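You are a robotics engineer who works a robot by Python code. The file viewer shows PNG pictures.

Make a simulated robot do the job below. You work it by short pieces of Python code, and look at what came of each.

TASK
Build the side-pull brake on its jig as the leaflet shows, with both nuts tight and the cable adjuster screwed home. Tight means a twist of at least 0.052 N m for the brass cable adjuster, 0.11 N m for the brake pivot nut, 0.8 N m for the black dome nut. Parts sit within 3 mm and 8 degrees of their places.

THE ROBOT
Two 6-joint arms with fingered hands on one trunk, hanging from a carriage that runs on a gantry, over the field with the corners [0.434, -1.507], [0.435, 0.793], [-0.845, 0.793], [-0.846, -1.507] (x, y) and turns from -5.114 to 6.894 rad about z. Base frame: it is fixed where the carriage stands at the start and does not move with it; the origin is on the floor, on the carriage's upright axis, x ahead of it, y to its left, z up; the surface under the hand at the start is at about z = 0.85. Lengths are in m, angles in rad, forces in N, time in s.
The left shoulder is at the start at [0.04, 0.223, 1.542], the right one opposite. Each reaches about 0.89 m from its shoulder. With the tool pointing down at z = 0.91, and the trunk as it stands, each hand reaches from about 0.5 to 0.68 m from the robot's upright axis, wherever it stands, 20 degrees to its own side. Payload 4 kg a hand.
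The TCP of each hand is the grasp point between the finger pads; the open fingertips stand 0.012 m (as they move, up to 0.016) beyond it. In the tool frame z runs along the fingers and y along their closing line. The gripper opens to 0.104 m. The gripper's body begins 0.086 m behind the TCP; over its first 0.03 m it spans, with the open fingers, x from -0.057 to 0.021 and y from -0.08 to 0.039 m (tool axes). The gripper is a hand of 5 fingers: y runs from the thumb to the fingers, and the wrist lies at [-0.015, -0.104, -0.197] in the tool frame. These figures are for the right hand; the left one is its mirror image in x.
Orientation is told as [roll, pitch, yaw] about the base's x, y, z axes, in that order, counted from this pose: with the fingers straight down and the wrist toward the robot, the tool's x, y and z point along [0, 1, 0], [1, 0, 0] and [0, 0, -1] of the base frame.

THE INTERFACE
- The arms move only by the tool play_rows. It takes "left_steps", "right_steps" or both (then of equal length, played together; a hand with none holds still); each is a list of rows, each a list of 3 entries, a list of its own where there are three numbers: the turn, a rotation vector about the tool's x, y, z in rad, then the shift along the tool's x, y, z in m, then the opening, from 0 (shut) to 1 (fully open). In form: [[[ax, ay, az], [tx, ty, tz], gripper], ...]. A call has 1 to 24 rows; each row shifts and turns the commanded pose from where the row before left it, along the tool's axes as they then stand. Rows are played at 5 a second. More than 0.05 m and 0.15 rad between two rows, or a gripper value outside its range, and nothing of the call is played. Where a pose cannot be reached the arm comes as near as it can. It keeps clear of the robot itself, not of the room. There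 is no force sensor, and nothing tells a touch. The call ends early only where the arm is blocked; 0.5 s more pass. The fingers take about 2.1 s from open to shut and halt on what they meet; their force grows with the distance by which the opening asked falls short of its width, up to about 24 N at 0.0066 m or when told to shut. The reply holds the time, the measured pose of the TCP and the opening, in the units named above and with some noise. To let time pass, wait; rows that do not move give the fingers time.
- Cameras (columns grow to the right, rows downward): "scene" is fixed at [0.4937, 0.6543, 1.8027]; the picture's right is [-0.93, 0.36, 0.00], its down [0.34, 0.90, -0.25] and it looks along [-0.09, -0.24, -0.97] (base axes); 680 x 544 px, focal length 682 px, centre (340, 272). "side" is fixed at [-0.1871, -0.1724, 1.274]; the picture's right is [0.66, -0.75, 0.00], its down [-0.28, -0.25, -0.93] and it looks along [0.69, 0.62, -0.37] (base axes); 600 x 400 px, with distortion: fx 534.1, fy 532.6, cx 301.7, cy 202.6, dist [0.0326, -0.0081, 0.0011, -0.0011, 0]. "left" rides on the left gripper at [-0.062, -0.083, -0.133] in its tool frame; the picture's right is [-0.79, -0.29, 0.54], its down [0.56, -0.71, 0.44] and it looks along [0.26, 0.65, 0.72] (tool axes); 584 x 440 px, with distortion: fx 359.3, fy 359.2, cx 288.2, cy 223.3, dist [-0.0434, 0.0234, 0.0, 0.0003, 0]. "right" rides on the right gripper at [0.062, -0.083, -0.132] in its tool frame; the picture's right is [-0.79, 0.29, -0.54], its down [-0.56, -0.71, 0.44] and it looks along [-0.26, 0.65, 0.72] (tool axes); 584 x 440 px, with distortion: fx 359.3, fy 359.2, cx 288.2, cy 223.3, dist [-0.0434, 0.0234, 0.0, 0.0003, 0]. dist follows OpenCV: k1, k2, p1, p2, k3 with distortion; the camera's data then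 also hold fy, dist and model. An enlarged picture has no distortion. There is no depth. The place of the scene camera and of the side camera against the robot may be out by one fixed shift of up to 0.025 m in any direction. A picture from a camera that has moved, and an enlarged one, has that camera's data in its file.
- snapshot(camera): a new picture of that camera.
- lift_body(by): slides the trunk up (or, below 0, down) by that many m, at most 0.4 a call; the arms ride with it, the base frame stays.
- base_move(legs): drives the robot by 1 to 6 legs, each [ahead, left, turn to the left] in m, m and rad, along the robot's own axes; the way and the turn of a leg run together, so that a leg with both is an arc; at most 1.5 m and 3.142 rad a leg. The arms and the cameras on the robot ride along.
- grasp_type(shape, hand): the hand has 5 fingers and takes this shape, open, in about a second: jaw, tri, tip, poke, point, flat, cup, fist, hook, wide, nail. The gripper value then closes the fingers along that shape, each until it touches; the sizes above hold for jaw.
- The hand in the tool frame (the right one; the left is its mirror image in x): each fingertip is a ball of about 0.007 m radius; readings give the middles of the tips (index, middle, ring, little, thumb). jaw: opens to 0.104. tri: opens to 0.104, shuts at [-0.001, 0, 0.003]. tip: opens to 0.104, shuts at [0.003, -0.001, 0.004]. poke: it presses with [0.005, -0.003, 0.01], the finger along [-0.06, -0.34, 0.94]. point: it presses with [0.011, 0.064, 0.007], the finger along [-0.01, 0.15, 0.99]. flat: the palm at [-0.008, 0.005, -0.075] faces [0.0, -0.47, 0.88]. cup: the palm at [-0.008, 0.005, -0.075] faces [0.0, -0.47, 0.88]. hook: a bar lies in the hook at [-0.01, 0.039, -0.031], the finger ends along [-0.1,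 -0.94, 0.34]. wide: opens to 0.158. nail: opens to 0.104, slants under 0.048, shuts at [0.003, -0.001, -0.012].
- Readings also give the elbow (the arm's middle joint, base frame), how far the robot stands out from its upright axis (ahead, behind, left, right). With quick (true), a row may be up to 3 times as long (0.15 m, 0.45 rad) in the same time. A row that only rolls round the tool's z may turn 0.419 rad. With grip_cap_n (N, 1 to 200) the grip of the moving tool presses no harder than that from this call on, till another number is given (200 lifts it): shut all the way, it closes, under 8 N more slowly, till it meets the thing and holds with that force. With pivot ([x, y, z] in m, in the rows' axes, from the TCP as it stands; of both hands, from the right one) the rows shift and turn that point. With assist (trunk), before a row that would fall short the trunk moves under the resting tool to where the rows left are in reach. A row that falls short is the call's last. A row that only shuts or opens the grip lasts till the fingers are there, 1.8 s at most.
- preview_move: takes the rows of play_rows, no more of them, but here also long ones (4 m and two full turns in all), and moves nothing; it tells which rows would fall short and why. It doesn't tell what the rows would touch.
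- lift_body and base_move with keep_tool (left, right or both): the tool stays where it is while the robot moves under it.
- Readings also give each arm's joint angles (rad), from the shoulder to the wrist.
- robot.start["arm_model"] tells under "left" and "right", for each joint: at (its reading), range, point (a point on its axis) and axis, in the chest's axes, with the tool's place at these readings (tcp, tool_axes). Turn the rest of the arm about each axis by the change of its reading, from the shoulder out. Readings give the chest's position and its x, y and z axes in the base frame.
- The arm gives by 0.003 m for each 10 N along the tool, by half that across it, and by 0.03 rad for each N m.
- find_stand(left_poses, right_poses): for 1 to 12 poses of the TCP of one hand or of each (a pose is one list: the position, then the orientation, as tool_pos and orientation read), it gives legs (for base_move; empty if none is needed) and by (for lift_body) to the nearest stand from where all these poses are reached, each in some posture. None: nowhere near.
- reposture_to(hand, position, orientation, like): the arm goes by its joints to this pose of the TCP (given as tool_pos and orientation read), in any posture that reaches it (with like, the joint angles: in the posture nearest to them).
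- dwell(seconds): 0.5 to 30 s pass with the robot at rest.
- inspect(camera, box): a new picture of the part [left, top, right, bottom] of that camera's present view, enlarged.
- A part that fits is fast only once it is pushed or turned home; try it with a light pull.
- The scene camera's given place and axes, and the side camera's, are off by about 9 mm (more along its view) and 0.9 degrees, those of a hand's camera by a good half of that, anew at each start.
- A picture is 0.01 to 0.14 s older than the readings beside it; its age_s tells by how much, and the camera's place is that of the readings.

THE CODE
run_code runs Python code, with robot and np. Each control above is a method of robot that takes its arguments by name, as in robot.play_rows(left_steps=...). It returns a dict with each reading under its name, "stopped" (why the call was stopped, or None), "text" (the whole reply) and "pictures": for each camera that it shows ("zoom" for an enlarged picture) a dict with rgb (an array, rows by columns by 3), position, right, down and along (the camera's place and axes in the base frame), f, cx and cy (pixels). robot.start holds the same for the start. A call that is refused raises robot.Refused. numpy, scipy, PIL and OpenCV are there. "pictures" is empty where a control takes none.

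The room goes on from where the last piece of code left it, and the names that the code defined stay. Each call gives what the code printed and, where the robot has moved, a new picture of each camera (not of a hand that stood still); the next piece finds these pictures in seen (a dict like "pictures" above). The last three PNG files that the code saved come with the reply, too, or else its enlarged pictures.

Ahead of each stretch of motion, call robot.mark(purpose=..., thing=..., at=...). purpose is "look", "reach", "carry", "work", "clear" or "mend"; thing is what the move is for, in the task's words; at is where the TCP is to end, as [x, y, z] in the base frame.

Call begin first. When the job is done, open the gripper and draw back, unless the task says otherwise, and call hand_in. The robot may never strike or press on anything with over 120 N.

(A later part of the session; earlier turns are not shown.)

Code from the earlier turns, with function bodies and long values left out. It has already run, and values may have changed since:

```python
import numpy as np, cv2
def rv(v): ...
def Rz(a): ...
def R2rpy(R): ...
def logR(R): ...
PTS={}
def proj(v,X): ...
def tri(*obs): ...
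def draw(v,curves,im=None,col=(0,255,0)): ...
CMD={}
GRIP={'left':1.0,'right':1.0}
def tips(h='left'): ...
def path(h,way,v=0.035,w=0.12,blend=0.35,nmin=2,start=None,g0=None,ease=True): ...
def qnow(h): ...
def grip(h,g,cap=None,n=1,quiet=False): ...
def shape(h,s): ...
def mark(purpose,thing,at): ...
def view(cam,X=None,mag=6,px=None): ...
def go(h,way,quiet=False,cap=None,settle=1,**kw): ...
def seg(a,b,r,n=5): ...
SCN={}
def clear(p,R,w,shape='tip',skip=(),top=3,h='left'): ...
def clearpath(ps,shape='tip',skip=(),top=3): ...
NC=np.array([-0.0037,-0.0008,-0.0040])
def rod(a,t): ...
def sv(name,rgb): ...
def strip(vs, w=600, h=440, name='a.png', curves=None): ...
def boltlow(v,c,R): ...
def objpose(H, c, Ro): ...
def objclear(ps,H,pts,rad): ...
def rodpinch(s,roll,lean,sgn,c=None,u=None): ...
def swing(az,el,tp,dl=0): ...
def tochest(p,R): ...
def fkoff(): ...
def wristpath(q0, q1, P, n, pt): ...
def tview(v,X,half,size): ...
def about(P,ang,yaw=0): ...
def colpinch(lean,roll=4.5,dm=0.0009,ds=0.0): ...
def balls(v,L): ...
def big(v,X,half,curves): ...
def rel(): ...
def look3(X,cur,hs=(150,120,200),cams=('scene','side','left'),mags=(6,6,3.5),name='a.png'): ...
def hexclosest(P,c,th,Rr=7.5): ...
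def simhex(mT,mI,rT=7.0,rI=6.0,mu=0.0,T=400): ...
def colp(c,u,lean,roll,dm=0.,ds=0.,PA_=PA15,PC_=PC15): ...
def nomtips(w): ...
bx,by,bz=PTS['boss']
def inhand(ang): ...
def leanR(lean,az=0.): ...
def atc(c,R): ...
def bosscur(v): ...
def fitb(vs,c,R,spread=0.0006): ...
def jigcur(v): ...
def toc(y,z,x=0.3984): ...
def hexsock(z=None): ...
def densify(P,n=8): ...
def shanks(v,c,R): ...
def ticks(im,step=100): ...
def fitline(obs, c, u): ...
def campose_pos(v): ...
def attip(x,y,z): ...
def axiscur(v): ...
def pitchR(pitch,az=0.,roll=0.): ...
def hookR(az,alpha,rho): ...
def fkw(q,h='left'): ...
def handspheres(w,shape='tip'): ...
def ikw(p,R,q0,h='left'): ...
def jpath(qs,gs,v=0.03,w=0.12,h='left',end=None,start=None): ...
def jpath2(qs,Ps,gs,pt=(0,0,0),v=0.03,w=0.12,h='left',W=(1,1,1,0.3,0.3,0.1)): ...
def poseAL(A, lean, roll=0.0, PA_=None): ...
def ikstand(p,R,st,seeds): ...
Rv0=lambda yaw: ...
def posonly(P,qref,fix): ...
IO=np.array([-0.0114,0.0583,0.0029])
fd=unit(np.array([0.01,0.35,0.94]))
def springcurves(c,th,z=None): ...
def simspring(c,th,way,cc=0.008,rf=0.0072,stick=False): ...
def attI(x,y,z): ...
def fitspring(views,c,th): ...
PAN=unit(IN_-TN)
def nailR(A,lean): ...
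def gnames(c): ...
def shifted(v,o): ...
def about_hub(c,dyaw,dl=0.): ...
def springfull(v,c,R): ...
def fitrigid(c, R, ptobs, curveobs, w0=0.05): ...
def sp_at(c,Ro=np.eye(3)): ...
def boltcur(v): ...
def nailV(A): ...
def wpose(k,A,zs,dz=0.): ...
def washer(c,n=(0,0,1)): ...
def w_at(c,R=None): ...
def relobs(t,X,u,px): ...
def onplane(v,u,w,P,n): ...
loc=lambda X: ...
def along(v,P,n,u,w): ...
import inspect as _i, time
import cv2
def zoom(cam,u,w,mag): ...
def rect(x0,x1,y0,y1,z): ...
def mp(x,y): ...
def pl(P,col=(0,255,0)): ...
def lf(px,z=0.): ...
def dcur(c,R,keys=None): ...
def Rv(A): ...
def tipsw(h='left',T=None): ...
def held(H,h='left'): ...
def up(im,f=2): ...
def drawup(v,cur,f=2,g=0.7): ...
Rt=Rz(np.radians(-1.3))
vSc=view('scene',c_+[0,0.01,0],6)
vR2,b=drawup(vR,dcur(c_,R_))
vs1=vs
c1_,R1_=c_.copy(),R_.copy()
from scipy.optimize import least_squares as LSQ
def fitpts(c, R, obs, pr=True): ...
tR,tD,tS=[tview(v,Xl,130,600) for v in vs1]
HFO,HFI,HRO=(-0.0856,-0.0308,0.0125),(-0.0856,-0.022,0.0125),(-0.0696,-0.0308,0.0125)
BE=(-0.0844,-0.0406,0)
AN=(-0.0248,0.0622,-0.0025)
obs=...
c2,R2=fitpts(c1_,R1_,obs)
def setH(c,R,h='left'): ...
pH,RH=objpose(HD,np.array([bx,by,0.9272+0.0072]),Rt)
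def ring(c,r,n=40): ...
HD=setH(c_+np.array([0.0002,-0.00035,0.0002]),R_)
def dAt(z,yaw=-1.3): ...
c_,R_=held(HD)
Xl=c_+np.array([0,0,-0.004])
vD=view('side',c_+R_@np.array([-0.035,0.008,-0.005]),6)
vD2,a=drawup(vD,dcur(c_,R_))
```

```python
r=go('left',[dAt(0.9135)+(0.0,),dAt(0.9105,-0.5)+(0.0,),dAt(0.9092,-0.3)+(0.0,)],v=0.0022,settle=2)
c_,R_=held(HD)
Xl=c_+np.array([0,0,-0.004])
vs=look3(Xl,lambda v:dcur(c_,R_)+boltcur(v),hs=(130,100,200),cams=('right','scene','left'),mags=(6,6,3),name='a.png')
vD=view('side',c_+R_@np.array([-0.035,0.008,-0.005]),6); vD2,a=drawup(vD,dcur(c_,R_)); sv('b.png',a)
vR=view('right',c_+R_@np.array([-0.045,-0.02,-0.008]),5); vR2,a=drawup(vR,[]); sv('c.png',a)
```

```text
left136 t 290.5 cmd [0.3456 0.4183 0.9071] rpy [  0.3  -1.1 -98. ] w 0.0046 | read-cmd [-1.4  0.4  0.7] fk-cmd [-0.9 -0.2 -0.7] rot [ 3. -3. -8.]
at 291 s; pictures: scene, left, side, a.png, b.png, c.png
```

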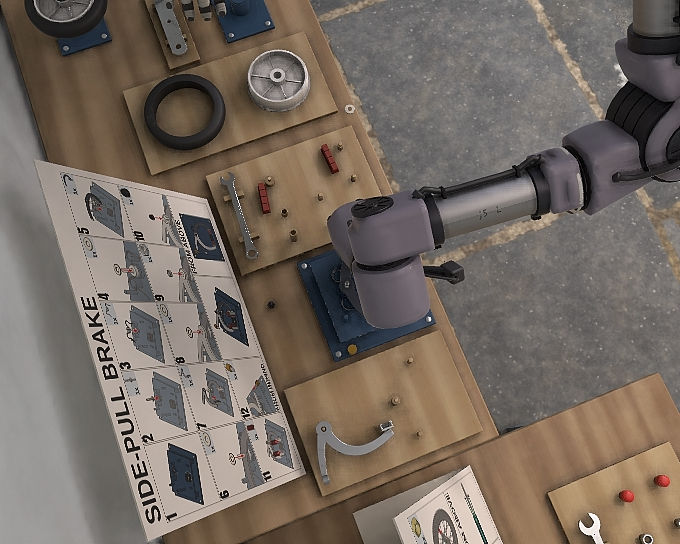

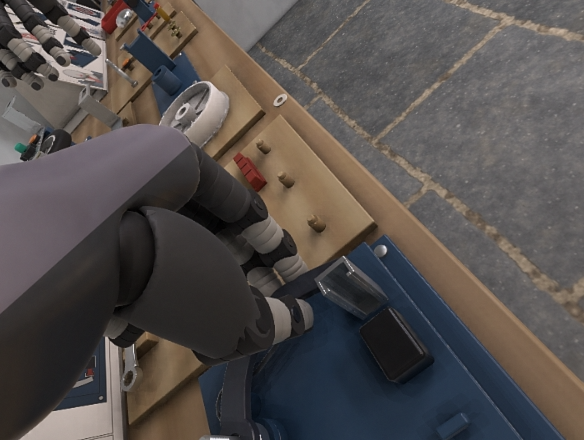

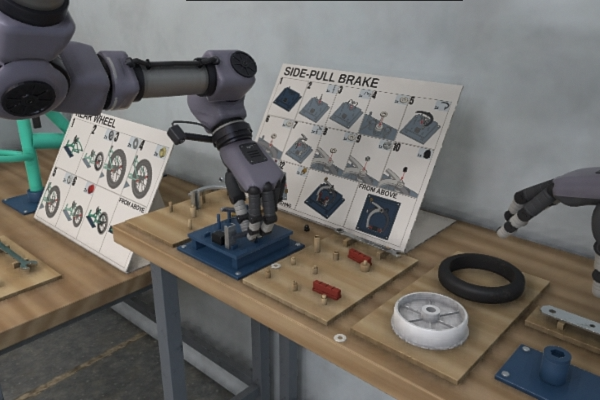

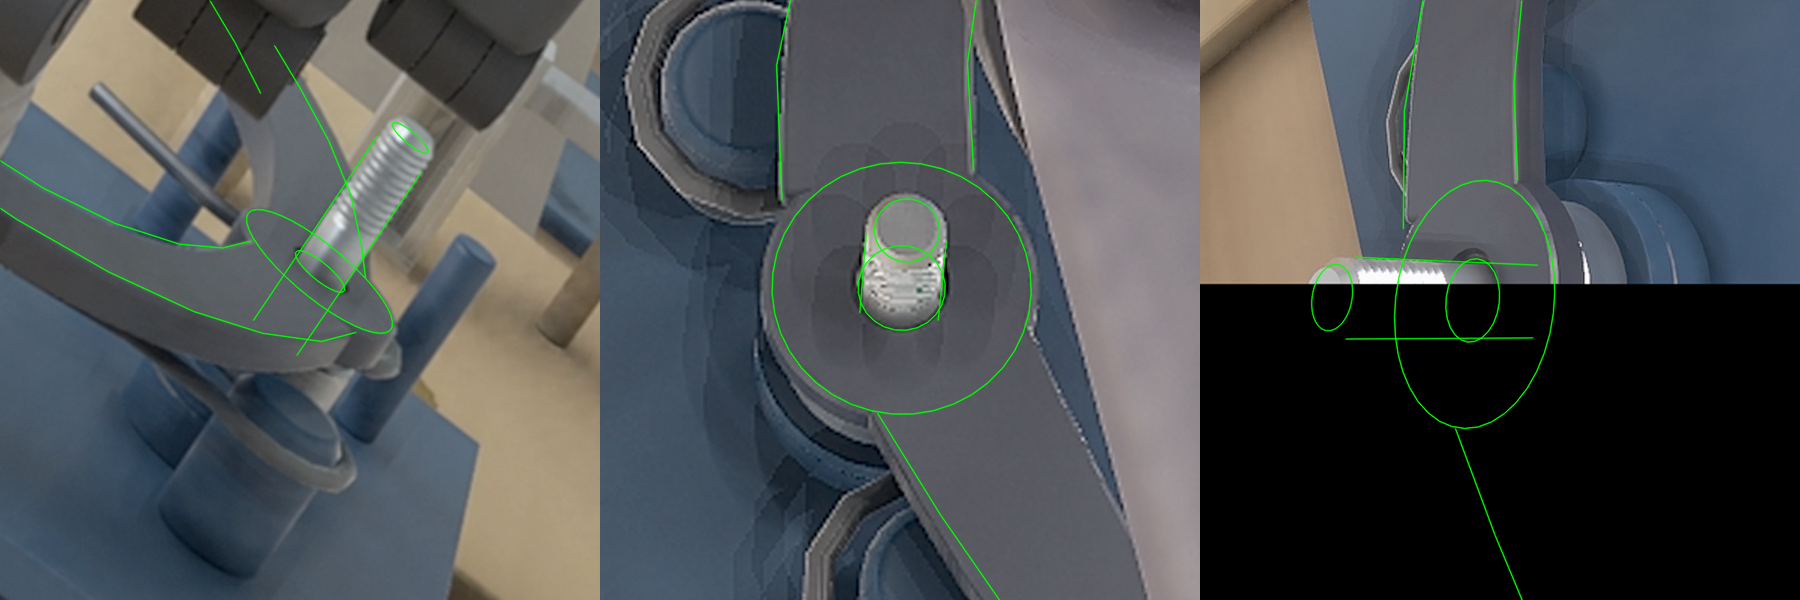

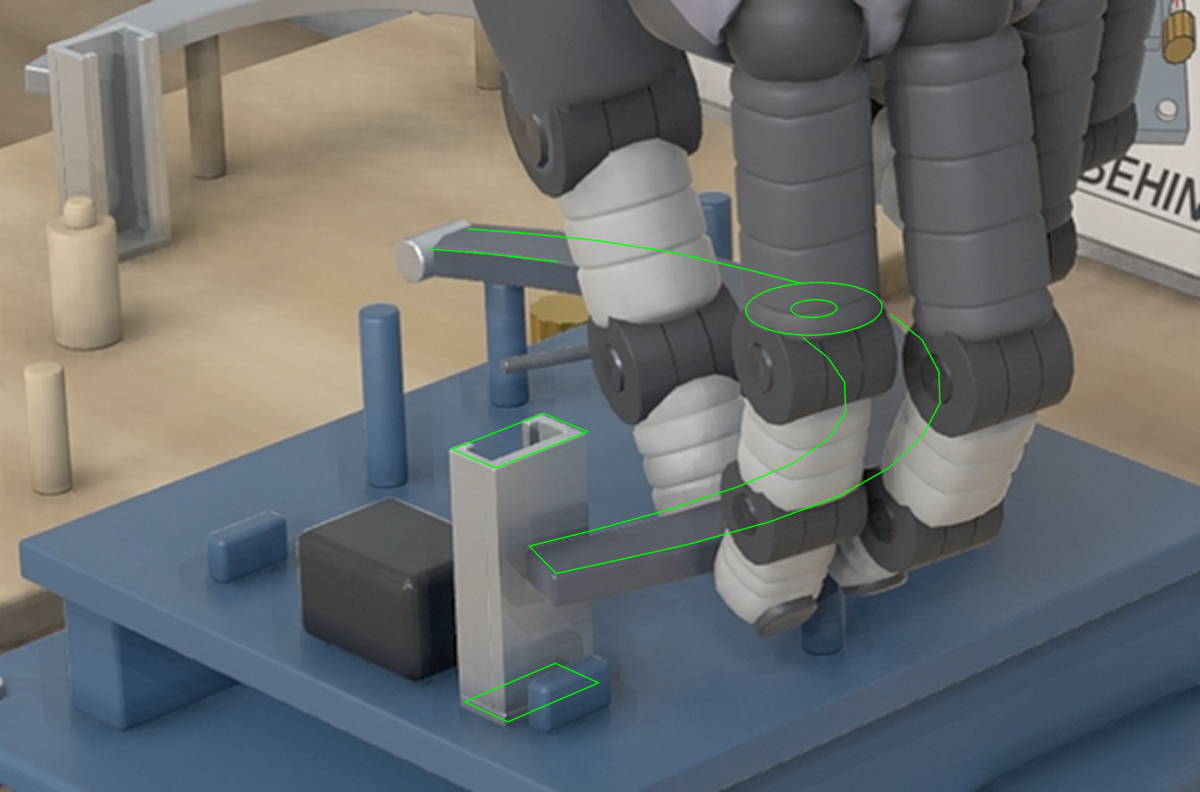

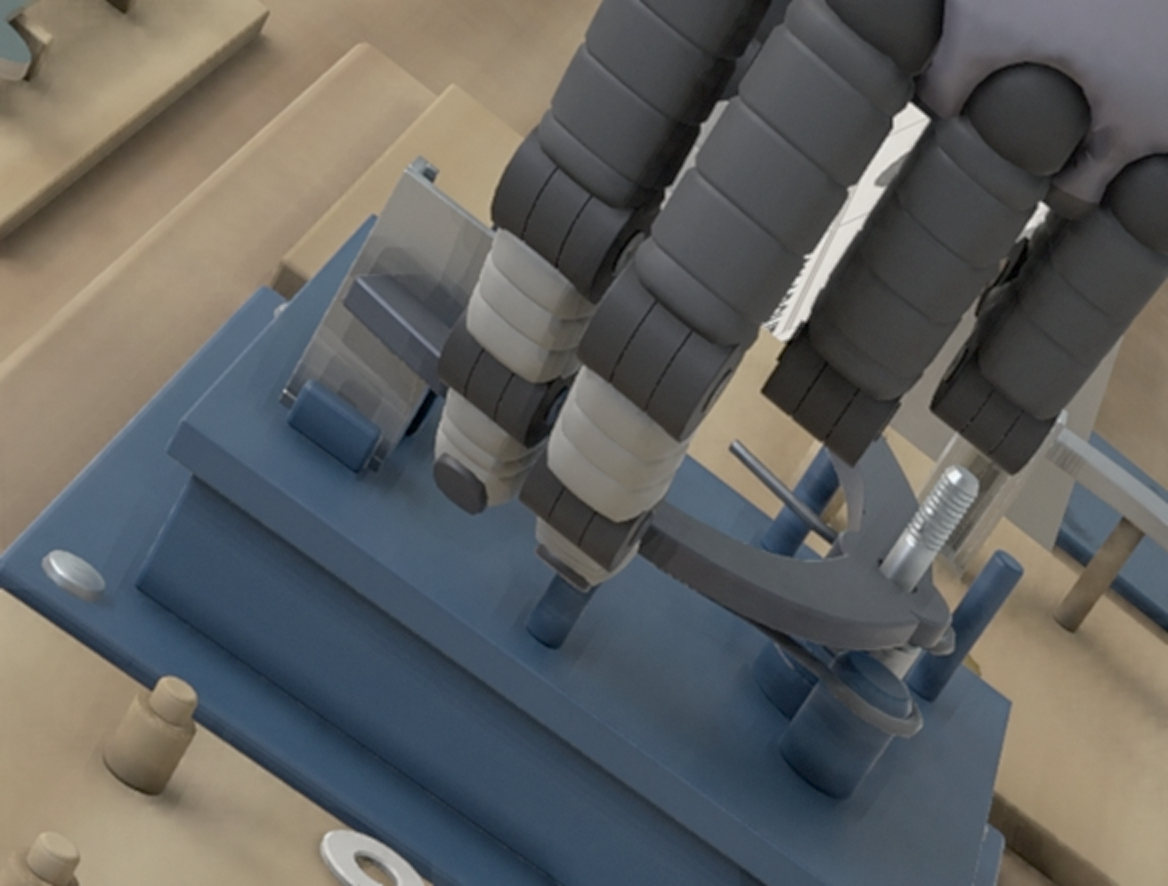

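```python
mark('work','dark arm',dAt(0.9084,-0.2)[0])
r=go('left',[dAt(0.9084,-0.2)+(0.0,)],v=0.001,settle=1)
p0,R0_=CMD['left']
mark('clear','dark arm',p0+[0,0,0.045])
r=grip('left',0.22,cap=200)
r=go('left',[(p0+[0,0,0.012],R0_,0.24),(p0+[0,0,0.045],R0_,0.5)],v=0.015,settle=0)
cDk=np.array([bx,by,0.909])
SCN['hD']=('box',[bx-0.0856,by-0.0308,0.884],[bx-0.0696,by-0.022,0.9215])
cl=np.array([(0,0),(-4,-12),(-11,-25),(-20,-35),(-31,-42),(-43,-44),(-56,-43),(-70,-40),(-83,-36)])/1000
for i in range(len(cl)-1): SCN['dk%d'%i]=('cap',np.r_[cl[i]+[bx,by],0.9035],np.r_[cl[i+1]+[bx,by],0.9035],0.006)
SCN['dkt']=('cap',np.array([bx,by,0.9035]),np.array([bx-0.004,by+0.031,0.9035]),0.006); SCN['dkt2']=('cap',np.array([bx-0.004,by+0.031,0.9035]),np.array([bx-0.019,by+0.062,0.9035]),0.006)
SCN['hub']=('cyl',bx,by,0.0103,0.909)
print(PTS['w2'])
for A in range(-40,31,5):
    p,R=wpose('w2',A,0.859); print(A,clear(p,R,0.026,'nail',skip=('trayA','table')))
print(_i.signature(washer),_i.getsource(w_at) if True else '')
```

```text
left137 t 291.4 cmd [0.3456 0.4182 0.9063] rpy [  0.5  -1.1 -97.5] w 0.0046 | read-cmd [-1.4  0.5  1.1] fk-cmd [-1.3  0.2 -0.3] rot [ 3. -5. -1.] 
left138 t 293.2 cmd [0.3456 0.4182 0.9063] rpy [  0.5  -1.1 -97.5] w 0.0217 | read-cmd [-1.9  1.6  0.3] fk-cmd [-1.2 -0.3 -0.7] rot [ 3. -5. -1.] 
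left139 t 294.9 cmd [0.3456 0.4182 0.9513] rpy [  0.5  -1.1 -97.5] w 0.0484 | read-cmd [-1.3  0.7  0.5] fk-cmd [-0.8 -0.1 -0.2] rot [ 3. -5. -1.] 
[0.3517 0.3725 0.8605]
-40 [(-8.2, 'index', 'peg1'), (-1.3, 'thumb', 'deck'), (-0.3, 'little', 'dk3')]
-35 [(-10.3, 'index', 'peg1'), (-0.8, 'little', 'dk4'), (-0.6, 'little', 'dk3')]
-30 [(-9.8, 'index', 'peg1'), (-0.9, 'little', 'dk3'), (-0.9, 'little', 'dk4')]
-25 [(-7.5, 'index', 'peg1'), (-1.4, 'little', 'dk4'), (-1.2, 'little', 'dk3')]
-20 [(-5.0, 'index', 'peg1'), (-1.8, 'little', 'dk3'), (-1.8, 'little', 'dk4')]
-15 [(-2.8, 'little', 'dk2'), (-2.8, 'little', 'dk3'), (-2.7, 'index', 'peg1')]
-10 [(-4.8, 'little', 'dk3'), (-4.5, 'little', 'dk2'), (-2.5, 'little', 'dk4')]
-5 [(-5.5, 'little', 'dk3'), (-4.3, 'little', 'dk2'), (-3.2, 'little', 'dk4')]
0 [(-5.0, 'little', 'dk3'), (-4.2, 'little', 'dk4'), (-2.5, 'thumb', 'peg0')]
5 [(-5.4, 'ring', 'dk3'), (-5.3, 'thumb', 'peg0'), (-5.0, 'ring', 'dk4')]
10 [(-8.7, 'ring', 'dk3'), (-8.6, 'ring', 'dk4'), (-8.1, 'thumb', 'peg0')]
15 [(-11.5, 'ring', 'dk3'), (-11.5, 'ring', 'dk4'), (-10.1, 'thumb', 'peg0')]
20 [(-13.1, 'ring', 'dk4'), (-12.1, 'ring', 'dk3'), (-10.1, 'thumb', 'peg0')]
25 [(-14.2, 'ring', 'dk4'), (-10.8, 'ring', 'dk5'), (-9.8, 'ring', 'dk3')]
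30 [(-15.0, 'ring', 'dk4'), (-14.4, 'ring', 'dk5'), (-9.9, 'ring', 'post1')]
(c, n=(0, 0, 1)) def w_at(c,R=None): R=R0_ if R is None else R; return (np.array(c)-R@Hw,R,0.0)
at 295 s; pictures: scene, left, side
```

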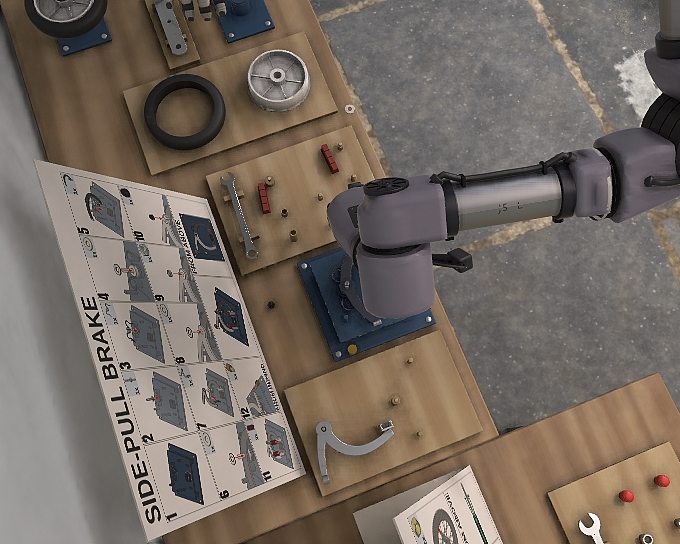

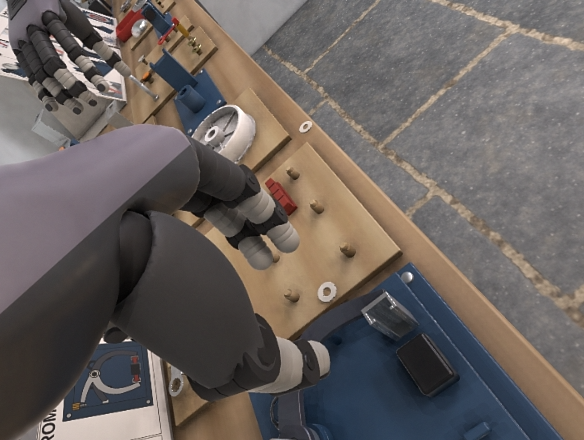

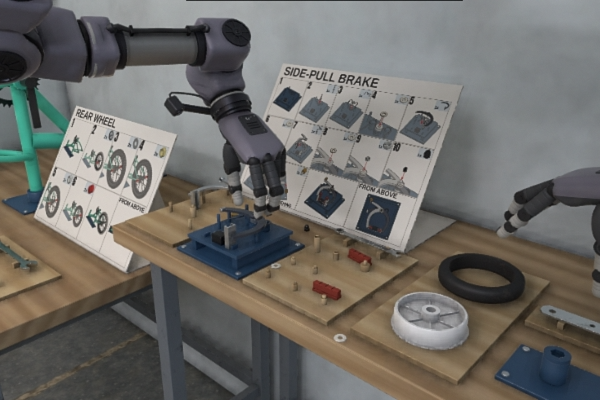

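```python
def wposeL(k,A,lean,zs,dz=0.):
    a=np.array([np.cos(np.radians(A)),np.sin(np.radians(A)),0]); R=rv(-a*np.radians(lean))@nailV(A)
    return np.array([PTS[k][0],PTS[k][1],zs+dz])-R@NC,R
print(wposeL('w2',0,-10,0.859)[1][:,2], NC, PAN)
for w_ in (0.026,0.022):
  for lean in (0,-6,-12):
    print('w',w_,'lean',lean)
    for A in list(range(-80,-39,5))+[-12,-8,-4]:
        p,R=wposeL('w2',A,lean,0.859); print('  ',A,clear(p,R,w_,'nail',skip=('trayA','table')))
S=handspheres(0.026,'nail'); print({k:np.round(v*1000,0).tolist() for k,v in S.items() if k in('thumb','index','little','ring')})
```

```text
[ 0.      0.1736 -0.9848] [-0.0037 -0.0008 -0.004 ] [-0.1865  0.9823  0.0166]
w 0.026 lean 0
   -80 [(-18.8, 'thumb', 'dk5'), (-18.8, 'thumb', 'dk6'), (-13.2, 'thumb', 'deck')]
   -75 [(-16.9, 'thumb', 'dk6'), (-15.7, 'thumb', 'dk5'), (-13.2, 'thumb', 'deck')]
   -70 [(-14.6, 'thumb', 'dk6'), (-13.2, 'thumb', 'deck'), (-11.7, 'thumb', 'dk5')]
   -65 [(-13.2, 'thumb', 'deck'), (-12.0, 'thumb', 'dk6'), (-11.0, 'thumb', 'dk7')]
   -60 [(-12.3, 'thumb', 'deck'), (-9.1, 'thumb', 'dk6'), (-9.0, 'thumb', 'dk7')]
   -55 [(-9.9, 'thumb', 'deck'), (-5.9, 'thumb', 'dk6'), (-5.9, 'thumb', 'dk7')]
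   -50 [(-7.3, 'thumb', 'deck'), (-3.2, 'index', 'peg1'), (-2.3, 'thumb', 'dk7')]
   -45 [(-5.8, 'index', 'peg1'), (-4.4, 'thumb', 'deck'), (0.9, 'little', 'dk3')]
   -40 [(-8.2, 'index', 'peg1'), (-1.3, 'thumb', 'deck'), (-0.3, 'little', 'dk3')]
   -12 [(-4.1, 'little', 'dk3'), (-4.0, 'little', 'dk2'), (-2.2, 'little', 'dk4')]
   -8 [(-5.2, 'little', 'dk3'), (-4.7, 'little', 'dk2'), (-2.7, 'little', 'dk4')]
   -4 [(-5.5, 'little', 'dk3'), (-4.0, 'little', 'dk2'), (-3.5, 'little', 'dk4')]
w 0.026 lean -6
   -80 [(-17.5, 'thumb', 'dk6'), (-15.4, 'thumb', 'dk5'), (-12.7, 'thumb', 'railR')]
   -75 [(-15.0, 'thumb', 'dk6'), (-12.6, 'thumb', 'deck'), (-12.1, 'thumb', 'dk7')]
   -70 [(-12.6, 'thumb', 'deck'), (-12.2, 'thumb', 'dk6'), (-11.6, 'thumb', 'dk7')]
   -65 [(-12.6, 'thumb', 'deck'), (-9.2, 'thumb', 'dk6'), (-9.2, 'thumb', 'dk7')]
   -60 [(-11.2, 'thumb', 'deck'), (-5.8, 'thumb', 'dk6'), (-5.8, 'thumb', 'dk7')]
   -55 [(-8.6, 'thumb', 'deck'), (-3.3, 'thumb', 'railR'), (-2.2, 'thumb', 'dk7')]
   -50 [(-5.8, 'thumb', 'deck'), (-2.2, 'index', 'peg1'), (-0.5, 'thumb', 'railR')]
   -45 [(-4.8, 'index', 'peg1'), (-2.8, 'thumb', 'deck'), (2.4, 'thumb', 'railR')]
   -40 [(-7.3, 'index', 'peg1'), (0.4, 'thumb', 'deck'), (5.0, 'little', 'dk4')]
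   -12 [(-2.4, 'index', 'peg1'), (2.6, 'little', 'dk3'), (3.1, 'thumb', 'peg0')]
   -8 [(-0.7, 'index', 'peg1'), (0.9, 'thumb', 'peg0'), (1.3, 'little', 'dk3')]
   -4 [(-1.4, 'thumb', 'peg0'), (0.3, 'little', 'dk3'), (0.7, 'little', 'dk4')]
w 0.026 lean -12
   -80 [(-15.7, 'thumb', 'dk6'), (-13.3, 'thumb', 'dk7'), (-12.5, 'thumb', 'railR')]
   -75 [(-12.9, 'thumb', 'dk6'), (-12.5, 'thumb', 'dk7'), (-11.8, 'thumb', 'deck')]
   -70 [(-11.8, 'thumb', 'deck'), (-9.8, 'thumb', 'dk6'), (-9.8, 'thumb', 'dk7')]
   -65 [(-11.8, 'thumb', 'deck'), (-7.3, 'thumb', 'railR'), (-6.2, 'thumb', 'dk7')]
   -60 [(-10.1, 'thumb', 'deck'), (-5.0, 'thumb', 'railR'), (-2.4, 'thumb', 'dk7')]
   -55 [(-7.4, 'thumb', 'deck'), (-2.4, 'thumb', 'railR'), (1.0, 'index', 'peg1')]
   -50 [(-4.4, 'thumb', 'deck'), (-1.2, 'index', 'peg1'), (0.3, 'thumb', 'railR')]
   -45 [(-3.7, 'index', 'peg1'), (-1.3, 'thumb', 'deck'), (3.3, 'thumb', 'railR')]
   -40 [(-6.3, 'index', 'peg1'), (2.1, 'thumb', 'deck'), (4.4, 'thumb', 'base')]
   -12 [(-3.3, 'index', 'peg1'), (2.1, 'thumb', 'peg0'), (9.1, 'little', 'dk3')]
   -8 [(-1.6, 'index', 'peg1'), (-0.2, 'thumb', 'peg0'), (7.7, 'little', 'dk3')]
   -4 [(-2.4, 'thumb', 'peg0'), (0.1, 'index', 'peg1'), (6.5, 'little', 'dk3')]
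w 0.022 lean 0
   -80 [(-17.9, 'thumb', 'dk5'), (-17.8, 'thumb', 'dk6'), (-13.2, 'thumb', 'deck')]
   -75 [(-16.0, 'thumb', 'dk6'), (-15.3, 'thumb', 'dk5'), (-13.2, 'thumb', 'deck')]
   -70 [(-13.8, 'thumb', 'dk6'), (-13.2, 'thumb', 'deck'), (-11.6, 'thumb', 'dk5')]
   -65 [(-13.0, 'thumb', 'deck'), (-11.2, 'thumb', 'dk6'), (-9.8, 'thumb', 'dk7')]
   -60 [(-11.0, 'thumb', 'deck'), (-8.4, 'thumb', 'dk6'), (-8.1, 'thumb', 'dk7')]
   -55 [(-8.7, 'thumb', 'deck'), (-5.3, 'thumb', 'dk6'), (-5.3, 'thumb', 'dk7')]
   -50 [(-6.1, 'thumb', 'deck'), (-3.3, 'index', 'peg1'), (-1.8, 'thumb', 'dk6')]
   -45 [(-5.8, 'index', 'peg1'), (-3.4, 'thumb', 'deck'), (0.9, 'little', 'dk3')]
   -40 [(-8.2, 'index', 'peg1'), (-0.4, 'thumb', 'deck'), (-0.3, 'little', 'dk3')]
   -12 [(-4.1, 'little', 'dk3'), (-4.0, 'little', 'dk2'), (-2.2, 'little', 'dk4')]
   -8 [(-5.2, 'little', 'dk3'), (-4.7, 'little', 'dk2'), (-2.7, 'little', 'dk4')]
   -4 [(-5.5, 'little', 'dk3'), (-4.0, 'little', 'dk2'), (-3.5, 'little', 'dk4')]
w 0.022 lean -6
   -80 [(-16.5, 'thumb', 'dk6'), (-15.1, 'thumb', 'dk5'), (-12.6, 'thumb', 'deck')]
   -75 [(-14.1, 'thumb', 'dk6'), (-12.6, 'thumb', 'deck'), (-11.2, 'thumb', 'dk5')]
   -70 [(-12.6, 'thumb', 'deck'), (-11.4, 'thumb', 'dk6'), (-10.4, 'thumb', 'dk7')]
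   -65 [(-12.1, 'thumb', 'deck'), (-8.4, 'thumb', 'dk6'), (-8.3, 'thumb', 'dk7')]
   -60 [(-9.8, 'thumb', 'deck'), (-5.2, 'thumb', 'dk6'), (-5.2, 'thumb', 'dk7')]
   -55 [(-7.4, 'thumb', 'deck'), (-2.1, 'thumb', 'railR'), (-1.6, 'thumb', 'dk7')]
   -50 [(-4.7, 'thumb', 'deck'), (-2.3, 'index', 'peg1'), (0.6, 'thumb', 'railR')]
   -45 [(-4.7, 'index', 'peg1'), (-1.8, 'thumb', 'deck'), (3.5, 'thumb', 'railR')]
   -40 [(-7.2, 'index', 'peg1'), (1.3, 'thumb', 'deck'), (5.0, 'little', 'dk4')]
   -12 [(-2.7, 'index', 'peg1'), (2.6, 'little', 'dk3'), (3.0, 'thumb', 'peg0')]
   -8 [(-0.7, 'index', 'peg1'), (0.9, 'thumb', 'peg0'), (1.3, 'little', 'dk3')]
   -4 [(-1.3, 'thumb', 'peg0'), (0.3, 'little', 'dk3'), (0.7, 'little', 'dk4')]
w 0.022 lean -12
   -80 [(-14.7, 'thumb', 'dk6'), (-12.1, 'thumb', 'dk7'), (-11.8, 'thumb', 'deck')]
   -75 [(-11.9, 'thumb', 'dk6'), (-11.8, 'thumb', 'deck'), (-11.4, 'thumb', 'dk7')]
   -70 [(-11.8, 'thumb', 'deck'), (-8.9, 'thumb', 'dk6'), (-8.9, 'thumb', 'dk7')]
   -65 [(-11.1, 'thumb', 'deck'), (-5.9, 'thumb', 'railR'), (-5.5, 'thumb', 'dk7')]
   -60 [(-8.8, 'thumb', 'deck'), (-3.5, 'thumb', 'railR'), (-1.8, 'thumb', 'dk7')]
   -55 [(-6.1, 'thumb', 'deck'), (-1.0, 'thumb', 'railR'), (1.2, 'index', 'peg1')]
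   -50 [(-3.3, 'thumb', 'deck'), (-1.2, 'index', 'peg1'), (1.6, 'thumb', 'railR')]
   -45 [(-3.7, 'index', 'peg1'), (-0.2, 'thumb', 'deck'), (4.5, 'thumb', 'base')]
   -40 [(-6.1, 'index', 'peg1'), (3.0, 'thumb', 'deck'), (4.5, 'thumb', 'base')]
   -12 [(-3.7, 'index', 'peg1'), (1.9, 'thumb', 'peg0'), (9.1, 'little', 'dk3')]
   -8 [(-1.8, 'index', 'peg1'), (-0.2, 'thumb', 'peg0'), (7.7, 'little', 'dk3')]
   -4 [(-2.4, 'thumb', 'peg0'), (0.1, 'index', 'peg1'), (6.5, 'little', 'dk3')]
{'index': [[-7.0, 19.0, -12.0, 8.0], [-7.0, 24.0, -13.0, 8.0], [-8.0, 29.0, -14.0, 8.0], [-8.0, 34.0, -15.0, 8.0], [-8.0, 34.0, -15.0, 9.0], [-8.0, 37.0, -20.0, 9.0], [-9.0, 41.0, -26.0, 9.0], [-10.0, 44.0, -31.0, 9.0], [-10.0, 47.0, -36.0, 9.0], [-10.0, 47.0, -36.0, 11.0], [-10.0, 42.0, -48.0, 11.0], [-10.0, 38.0, -60.0, 11.0], [-11.0, 33.0, -71.0, 11.0], [-11.0, 28.0, -83.0, 11.0]], 'thumb': [[-1.0, -22.0, -13.0, 9.0], [-1.0, -27.0, -14.0, 9.0], [-0.0, -33.0, -15.0, 9.0], [-0.0, -38.0, -16.0, 9.0], [0.0, -44.0, -18.0, 9.0], [0.0, -44.0, -18.0, 10.0], [0.0, -45.0, -26.0, 10.0], [0.0, -46.0, -34.0, 10.0], [0.0, -47.0, -42.0, 10.0], [0.0, -48.0, -50.0, 10.0], [0.0, -48.0, -50.0, 15.0], [-1.0, -46.0, -60.0, 15.0], [-2.0, -45.0, -70.0, 15.0], [-2.0, -43.0, -80.0, 15.0], [-3.0, -42.0, -90.0, 15.0]], 'ring': [[30.0, 26.0, -87.0, 11.0], [30.0, 27.0, -78.0, 11.0], [30.0, 28.0, -68.0, 11.0], [29.0, 29.0, -59.0, 11.0], [29.0, 30.0, -50.0, 11.0], [29.0, 30.0, -50.0, 9.0], [28.0, 20.0, -51.0, 9.0], [28.0, 11.0, -53.0, 9.0], [27.0, 2.0, -54.0, 9.0], [26.0, -8.0, -55.0, 9.0]], 'little': [[47.0, 20.0, -93.0, 11.0], [47.0, 21.0, -85.0, 11.0], [46.0, 22.0, -76.0, 11.0], [46.0, 22.0, -68.0, 11.0], [46.0, 23.0, -60.0, 11.0], [46.0, 23.0, -60.0, 9.0], [45.0, 15.0, -61.0, 9.0], [44.0, 6.0, -61.0, 9.0], [43.0, -2.0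, -62.0, 9.0], [42.0, -10.0, -62.0, 9.0]]}
at 295 s; pictures: none, as the robot has not moved
```

```python
p,R=CMD['left']; S=handspheres(0.026,'nail')
L=[(p+R@s[:3],s[3]) for k in ('ring','little') for s in S[k][[2,4,5,7,9]]]
print(tips('left'))
vs=look3(p+R@np.array([0.035,0.015,-0.055]),lambda v:balls(v,L),hs=(200,200,200),cams=('right','side','scene'),mags=(5,6,6),name='a.png')
Xw=np.array([0.350,0.366,0.862])
def pegc(n): o=SCN[n]; return [ring([o[1],o[2],o[4]],o[3]),ring([o[1],o[2],0.859],o[3])]
vs=look3(Xw,lambda v:pegc('peg0')+pegc('peg1')+[ring(PTS['w2'],0.0085)],hs=(220,180,200),cams=('right','side','left'),mags=(4.5,6,4),name='b.png')
```

```text
[[-0.0074  0.0324  0.0039]
 [ 0.0097  0.0326  0.0041]
 [ 0.0258 -0.0074 -0.0559]
 [ 0.0416 -0.0088 -0.0628]
 [ 0.0005 -0.0333  0.003 ]]
at 295 s; pictures: a.png, b.png
```

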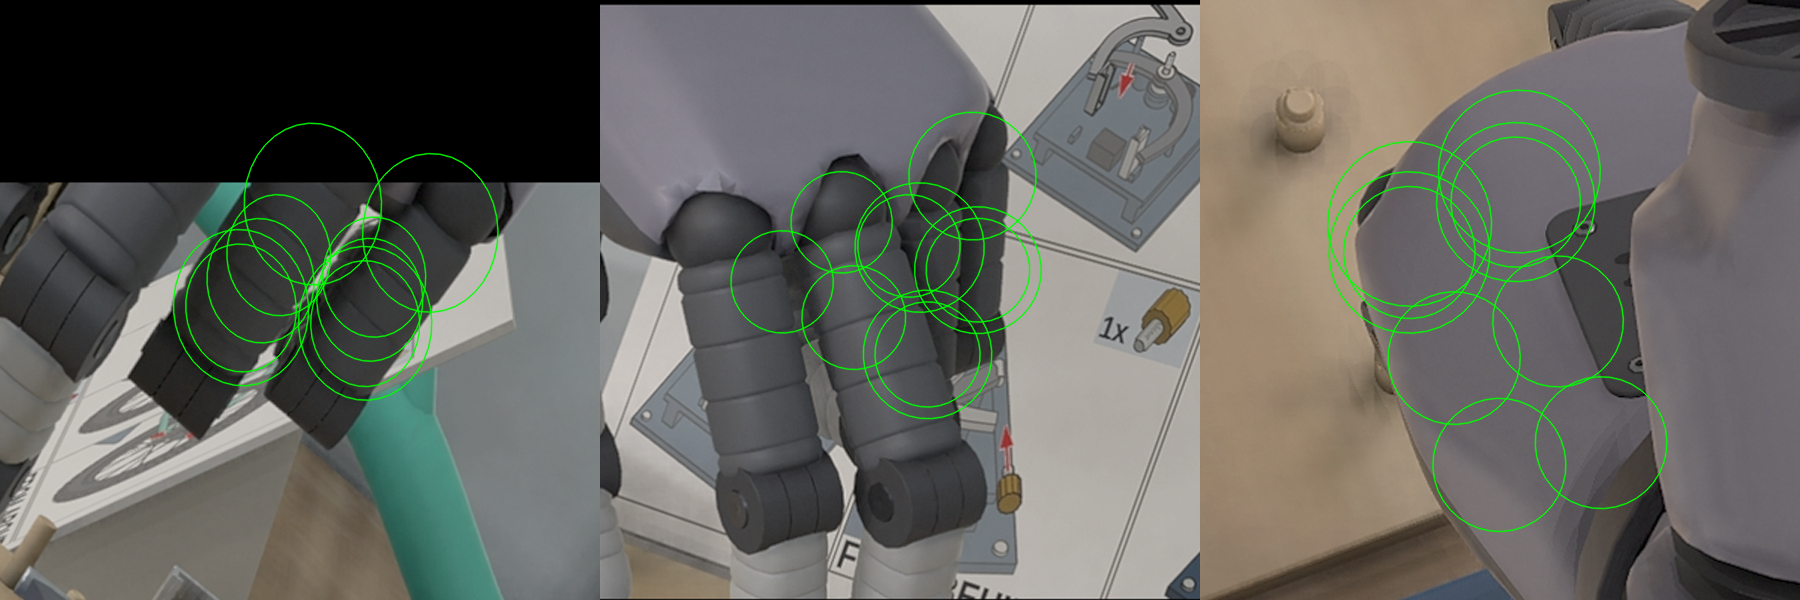

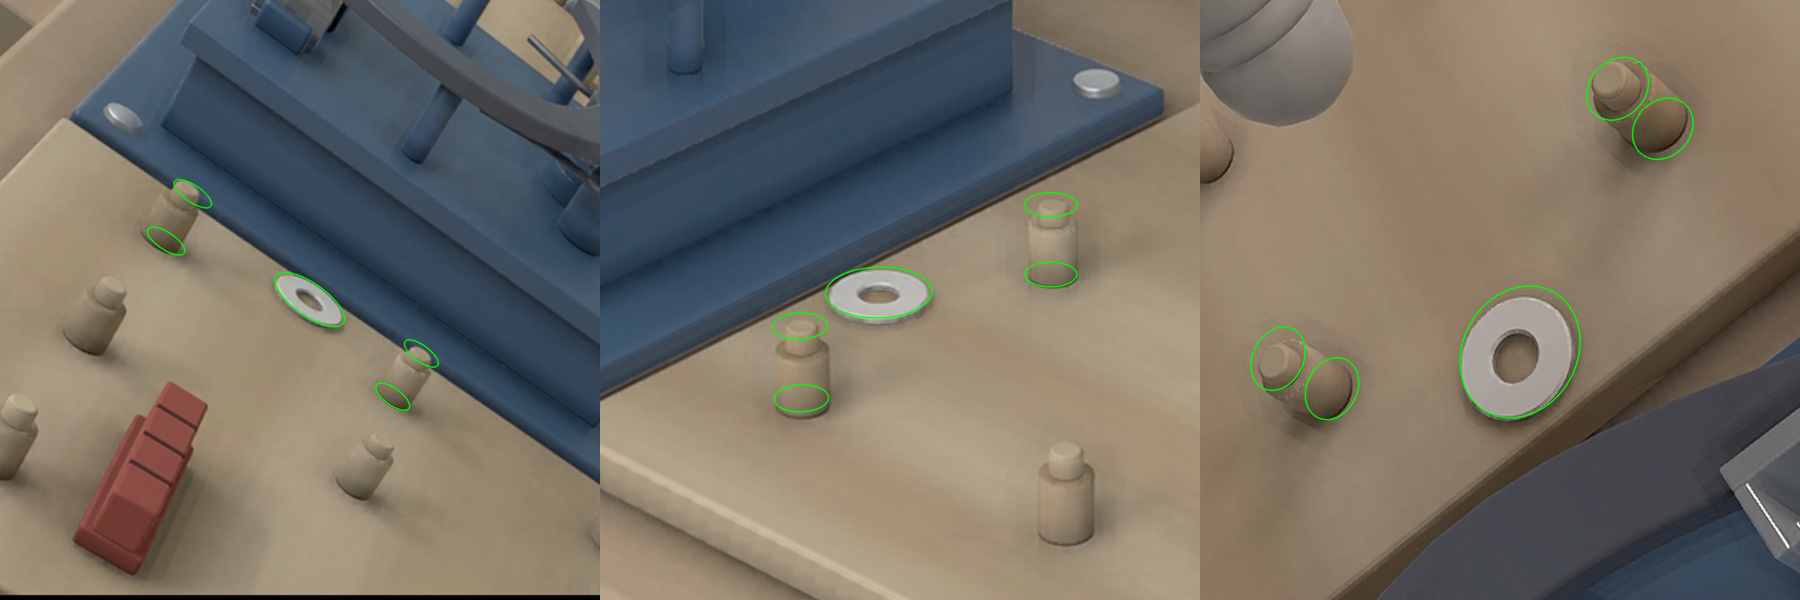

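```python
_hs1=handspheres
def handspheres(w,shape='tip'):
    S=dict(_hs1(w,shape if not(shape=='nail' and w>0.05) else 'tip'))
    S['ring']=np.array(seg([0.030,0.026,-0.087],[0.029,0.031,-0.041],0.0095)+seg([0.029,0.031,-0.041],[0.026,-0.007,-0.055],0.0085))
    S['little']=np.array(seg([0.047,0.020,-0.093],[0.046,0.024,-0.052],0.0095)+seg([0.046,0.024,-0.052],[0.042,-0.009,-0.062],0.0085))
    return S
print({k:np.round(v[[0,-1]]*1000).tolist() for k,v in handspheres(0.1,'nail').items()}); print(IO,fd)
def RAl(A,lean,pitch=0.):
    R=Rv(A); a=R[:,1]; R=rv(-a*np.radians(lean))@R; return rv(np.cross([0,0,1.],a)*np.radians(-pitch))@R
q0=qnow('left')
W2=np.array([0.3517,0.3725,0.8645]); W2b=np.array([0.349,0.336,0.8645])
for A,lean,pitch in [(-10,-20,5),(-20,-20,5),(-30,-25,5),(-20,-30,5),(-40,-30,0),(0,-20,5)]:
    R=RAl(A,lean,pitch); out=[]
    for X in (W2,W2b):
        p=X-R@IO; q=ikw(p,R,q0); out.append((clear(p,R,0.1,'nail',skip=('trayA',),top=2),None if q is None else np.round(q,2).tolist()))
    print(A,lean,pitch,R[:,2].round(2),out)
PTS['w2b']=W2b
for A in (-100,-90,-80,-70,-15,-7,0):
    p,R=wpose('w2b',A,0.859); q=ikw(p,R,q0); print(A,clear(p,R,0.026,'nail',skip=('trayA','table')),None if q is None else q.round(2))
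```

```text
{'index': [[-11.0, 57.0, 4.0, 8.0], [-11.0, 28.0, -83.0, 11.0]], 'thumb': [[0.0, -58.0, 3.0, 8.0], [-3.0, -42.0, -90.0, 15.0]], 'middle': [[11.0, 28.0, -83.0, 11.0], [10.0, -4.0, -46.0, 9.0]], 'ring': [[30.0, 26.0, -87.0, 10.0], [26.0, -7.0, -55.0, 8.0]], 'little': [[47.0, 20.0, -93.0, 10.0], [42.0, -9.0, -62.0, 8.0]], 'palm': [[-4.0, 21.0, -95.0, 18.0], [40.0, -55.0, -130.0, 18.0]], 'cam': [[-68.0, -93.0, -143.0, 26.0], [-68.0, -93.0, -143.0, 26.0]], 'wrist': [[15.0, -104.0, -197.0, 58.0], [15.0, -66.0, -146.0, 42.0]]}
[-0.0114  0.0583  0.0029] [0.01   0.3489 0.9371]
-10 -20 5 [ 0.14  0.32 -0.94] [([(4.8, 'index', 'table'), (9.8, 'ring', 'dk6')], [-0.72, 0.17, 1.9, -0.31, -0.43, 0.09]), ([(4.8, 'index', 'table'), (23.1, 'index', 'peg0')], [-0.72, 0.02, 1.93, -0.33, -0.44, -0.04])]
-20 -20 5 [ 0.19  0.29 -0.94] [([(4.8, 'index', 'table'), (5.4, 'ring', 'dk6')], [-0.73, 0.28, 1.93, -0.01, -0.4, -0.19]), ([(4.8, 'index', 'table'), (20.8, 'thumb', 'table')], [-0.73, 0.14, 1.97, -0.02, -0.44, -0.32])]
-30 -25 5 [ 0.28  0.33 -0.9 ] [([(4.9, 'index', 'table'), (6.7, 'ring', 'dk6')], [-0.74, 0.34, 1.93, 0.15, -0.33, -0.45]), ([(4.9, 'index', 'table'), (11.6, 'thumb', 'table')], [-0.74, 0.2, 1.97, 0.14, -0.39, -0.58])]
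-20 -30 5 [ 0.24  0.44 -0.86] [([(4.9, 'index', 'table'), (13.8, 'index', 'base')], [-0.74, 0.18, 1.83, -0.52, -0.28, 0.1]), ([(4.9, 'index', 'table'), (20.1, 'index', 'peg3')], [-0.73, 0.04, 1.87, -0.48, -0.3, -0.09])]
-40 -30 0 [ 0.32  0.38 -0.87] [([(5.1, 'index', 'table'), (10.6, 'thumb', 'table')], [-0.73, 0.39, 1.96, 0.26, -0.4, -0.71]), ([(5.1, 'index', 'table'), (11.2, 'thumb', 'table')], [-0.72, 0.25, 2.01, 0.23, -0.47, -0.82])]
0 -20 5 [ 0.08  0.34 -0.94] [([(4.8, 'index', 'table'), (14.2, 'index', 'base')], [-0.7, 0.06, 1.88, -0.56, -0.49, 0.34]), ([(4.8, 'index', 'table'), (22.5, 'index', 'peg2')], [-0.7, -0.08, 1.89, -0.62, -0.47, 0.26])]
-100 [(0.3, 'index', 'padF'), (11.3, 'index', 'peg3'), (11.3, 'thumb', 'base')] [-0.17  0.4   1.73  1.04 -1.52 -1.54]
-90 [(3.1, 'index', 'padF'), (11.4, 'thumb', 'base'), (13.1, 'thumb', 'peg0')] [-0.23  0.42  1.78  1.04 -1.39 -1.39]
-80 [(8.1, 'index', 'padF'), (8.2, 'thumb', 'peg0'), (8.7, 'index', 'peg2')] [-0.29  0.43  1.82  1.02 -1.26 -1.24]
-70 [(2.5, 'thumb', 'peg0'), (2.7, 'index', 'peg2'), (13.8, 'index', 'padF')] [-0.34  0.43  1.86  0.97 -1.14 -1.08]
-15 [(4.6, 'index', 'peg2'), (5.0, 'thumb', 'peg0'), (15.6, 'index', 'peg1')] [-0.51  0.15  1.93  0.17 -0.78 -0.06]
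-7 [(9.0, 'thumb', 'peg0'), (9.3, 'index', 'peg2'), (12.0, 'index', 'peg1')] [-0.51  0.09  1.92  0.01 -0.76  0.11]
0 [(8.0, 'index', 'peg1'), (12.3, 'thumb', 'peg0'), (12.7, 'index', 'peg2')] [-0.51  0.04  1.9  -0.12 -0.76  0.26]
at 295 s; pictures: none, as the robot has not moved
```

```python
Rsl=RAl(-20,-25,5)
mark('reach','washer',W2-Rsl@IO)
r=shape('left','nail'); GRIP['left']=1.0
p0,R0_=CMD['left']
Rm=rv(0.6*logR(Rsl@R0_.T))@R0_
way=[(np.array([0.345,0.365,0.94])-Rm@IO,Rm,1.0),(W2+[0,-0.004,0.035]-Rsl@IO,Rsl,1.0),(W2+[0,0,0.011]-Rsl@IO,Rsl,1.0)]
ps=path('left',way); print(len(ps),clearpath(ps,'nail',top=4))
assert clearpath(ps,'nail')[0][0]>4
r=go('left',way,settle=2)
T=tips('left'); print(T); Tw=tipsw(T=T)
vs=look3(W2+[0,0,0.004],lambda v:[ring(PTS['w2'],0.008)]+balls(v,[(Tw[0],0.007)]),hs=(110,100,130),cams=('right','side','left'),mags=(6,6,4),name='a.png')
```

```text
15 [(8.2, 'index', 'trayA', 14), (15.9, 'index', 'table', 14), (16.7, 'index', 'peg1', 14), (18.0, 'ring', 'dk6', 14)]
left141 t 299.4 cmd [0.2996 0.4011 0.8778] rpy [ 25.3  -5.2 -20. ] w 0.1019 | read-cmd [-3.   2.2  1. ] fk-cmd [-1.7  0.1 -0.9] rot [ 4. -4.  1.] 
[[-0.012   0.0564  0.0044]
 [ 0.0104 -0.0036 -0.0468]
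 [ 0.0258 -0.0074 -0.0559]
 [ 0.0416 -0.0088 -0.0628]
 [ 0.0002 -0.0593  0.0015]]
at 299 s; pictures: scene, left, side, a.png
```

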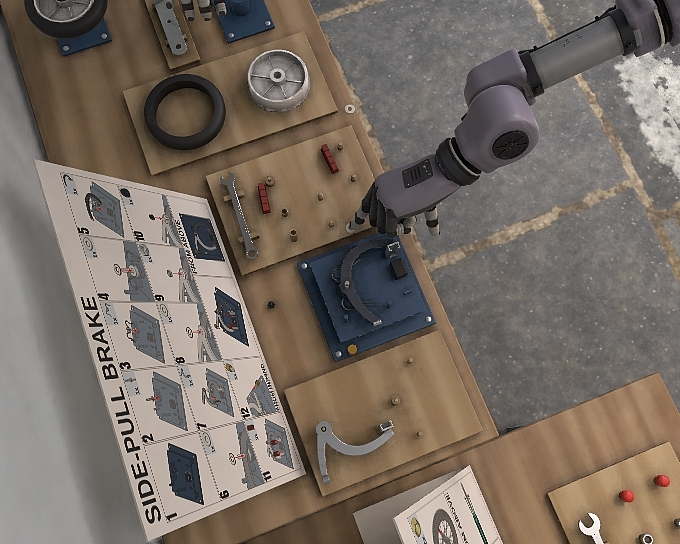

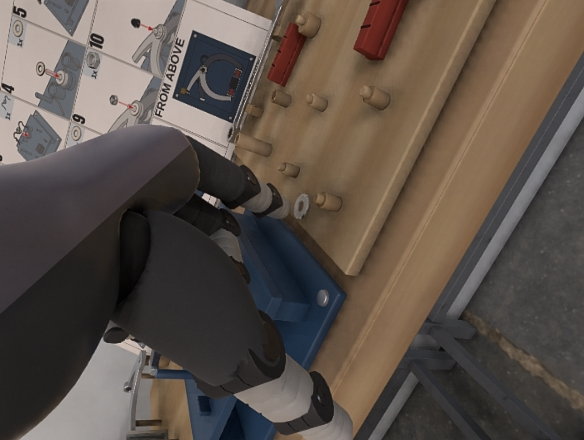

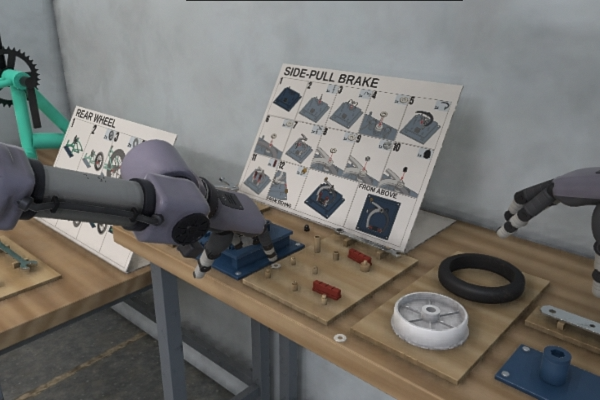

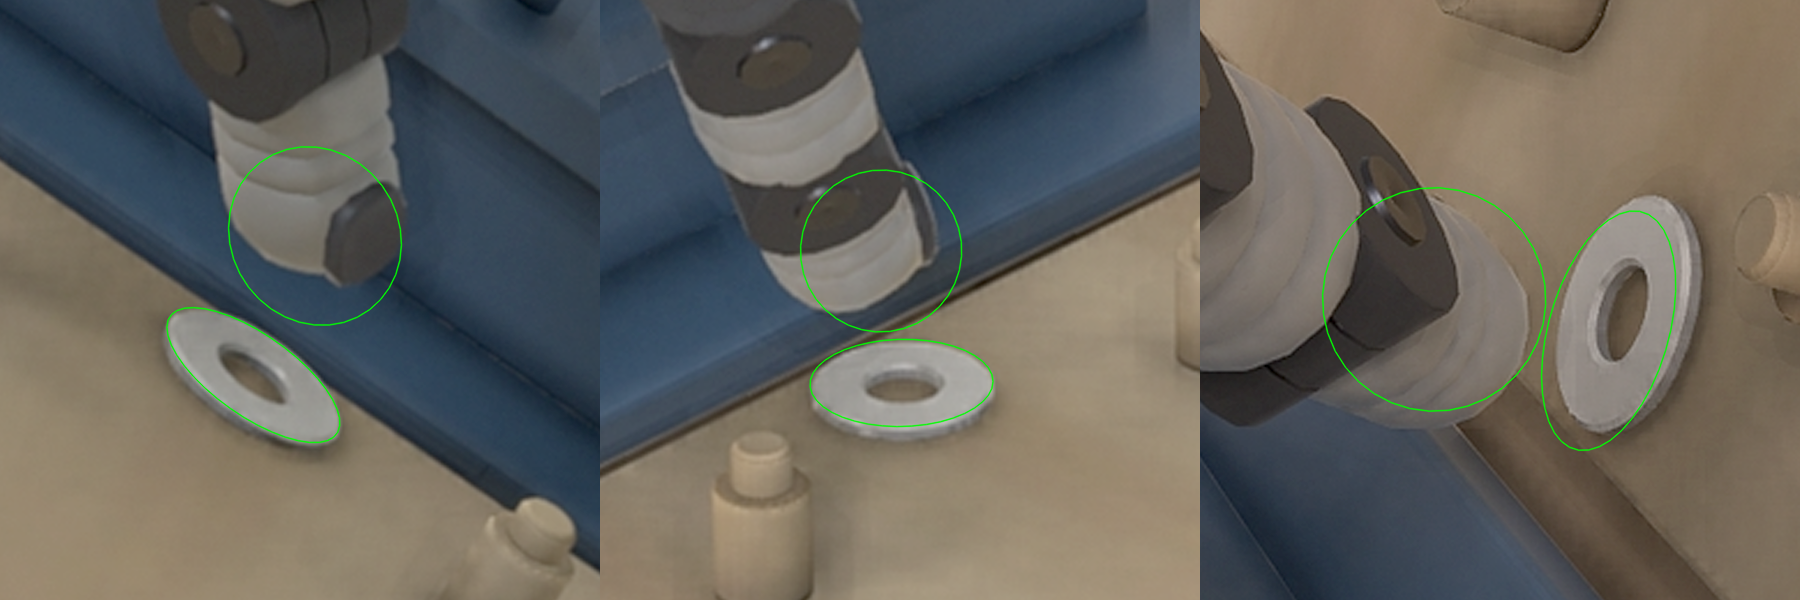

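```python
Xl=W2+[0,0,0.004]; tR,tD,tL=[tview(v,Xl,h_,600) for v,h_ in zip(vs,(110,100,130))]
B=tri((tR,304,194),(tD,243,236)); Wm=tri((tR,253,373),(tD,303,384))
print(B,Wm)
B=B[0] if isinstance(B,tuple) else B; Wm=Wm[0] if isinstance(Wm,tuple) else Wm
p0,R0_=CMD['left']; print('ball - cmd model',(B-(p0+R0_@IO))*1000)
d=np.array([Wm[0],Wm[1],0.8605+0.0062-0.0018])-B
print('move',d*1000)
```

```text
(array([0.3477, 0.3754, 0.8753]), array([0.01, 0.01])) (array([0.3515, 0.3721, 0.8606]), array([0.12, 0.12]))
ball - cmd model [-4.0046  2.8887 -0.2136]
move [  3.8319  -3.2763 -10.3864]
at 299 s; pictures: none, as the robot has not moved
```

```python
p1=p0+d; p2=p1+np.array([-0.0025,-0.0365,0])
mark('work','washer',p2)
r=go('left',[(p1+[0,0,0.005],Rsl,1.0),(p1,Rsl,1.0)],v=0.003,settle=1)
r=go('left',[(p2,Rsl,1.0)],v=0.006,settle=1)
Xl=W2b+[0,0.008,0]
vs=look3(Xl,lambda v:[ring([W2b[0],W2b[1],0.8605],0.008)],hs=(180,160,200),cams=('right','side','left'),mags=(6,6,3),name='a.png')
```

```text
left142 t 301.5 cmd [0.3035 0.3979 0.8675] rpy [ 25.3  -5.2 -20.1] w 0.1019 | read-cmd [-2.2  0.7  0.5] fk-cmd [-0.7 -0.5 -0.2] rot [ 4. -5. -1.] 
left143 t 303.8 cmd [0.301  0.3614 0.8675] rpy [ 25.3  -5.  -20.2] w 0.1012 | read-cmd [-2.4  0.2  1.6] fk-cmd [-1.5 -0.6  0. ] rot [ 5. -3. -3.]
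at 304 s; pictures: scene, left, side, a.png
```

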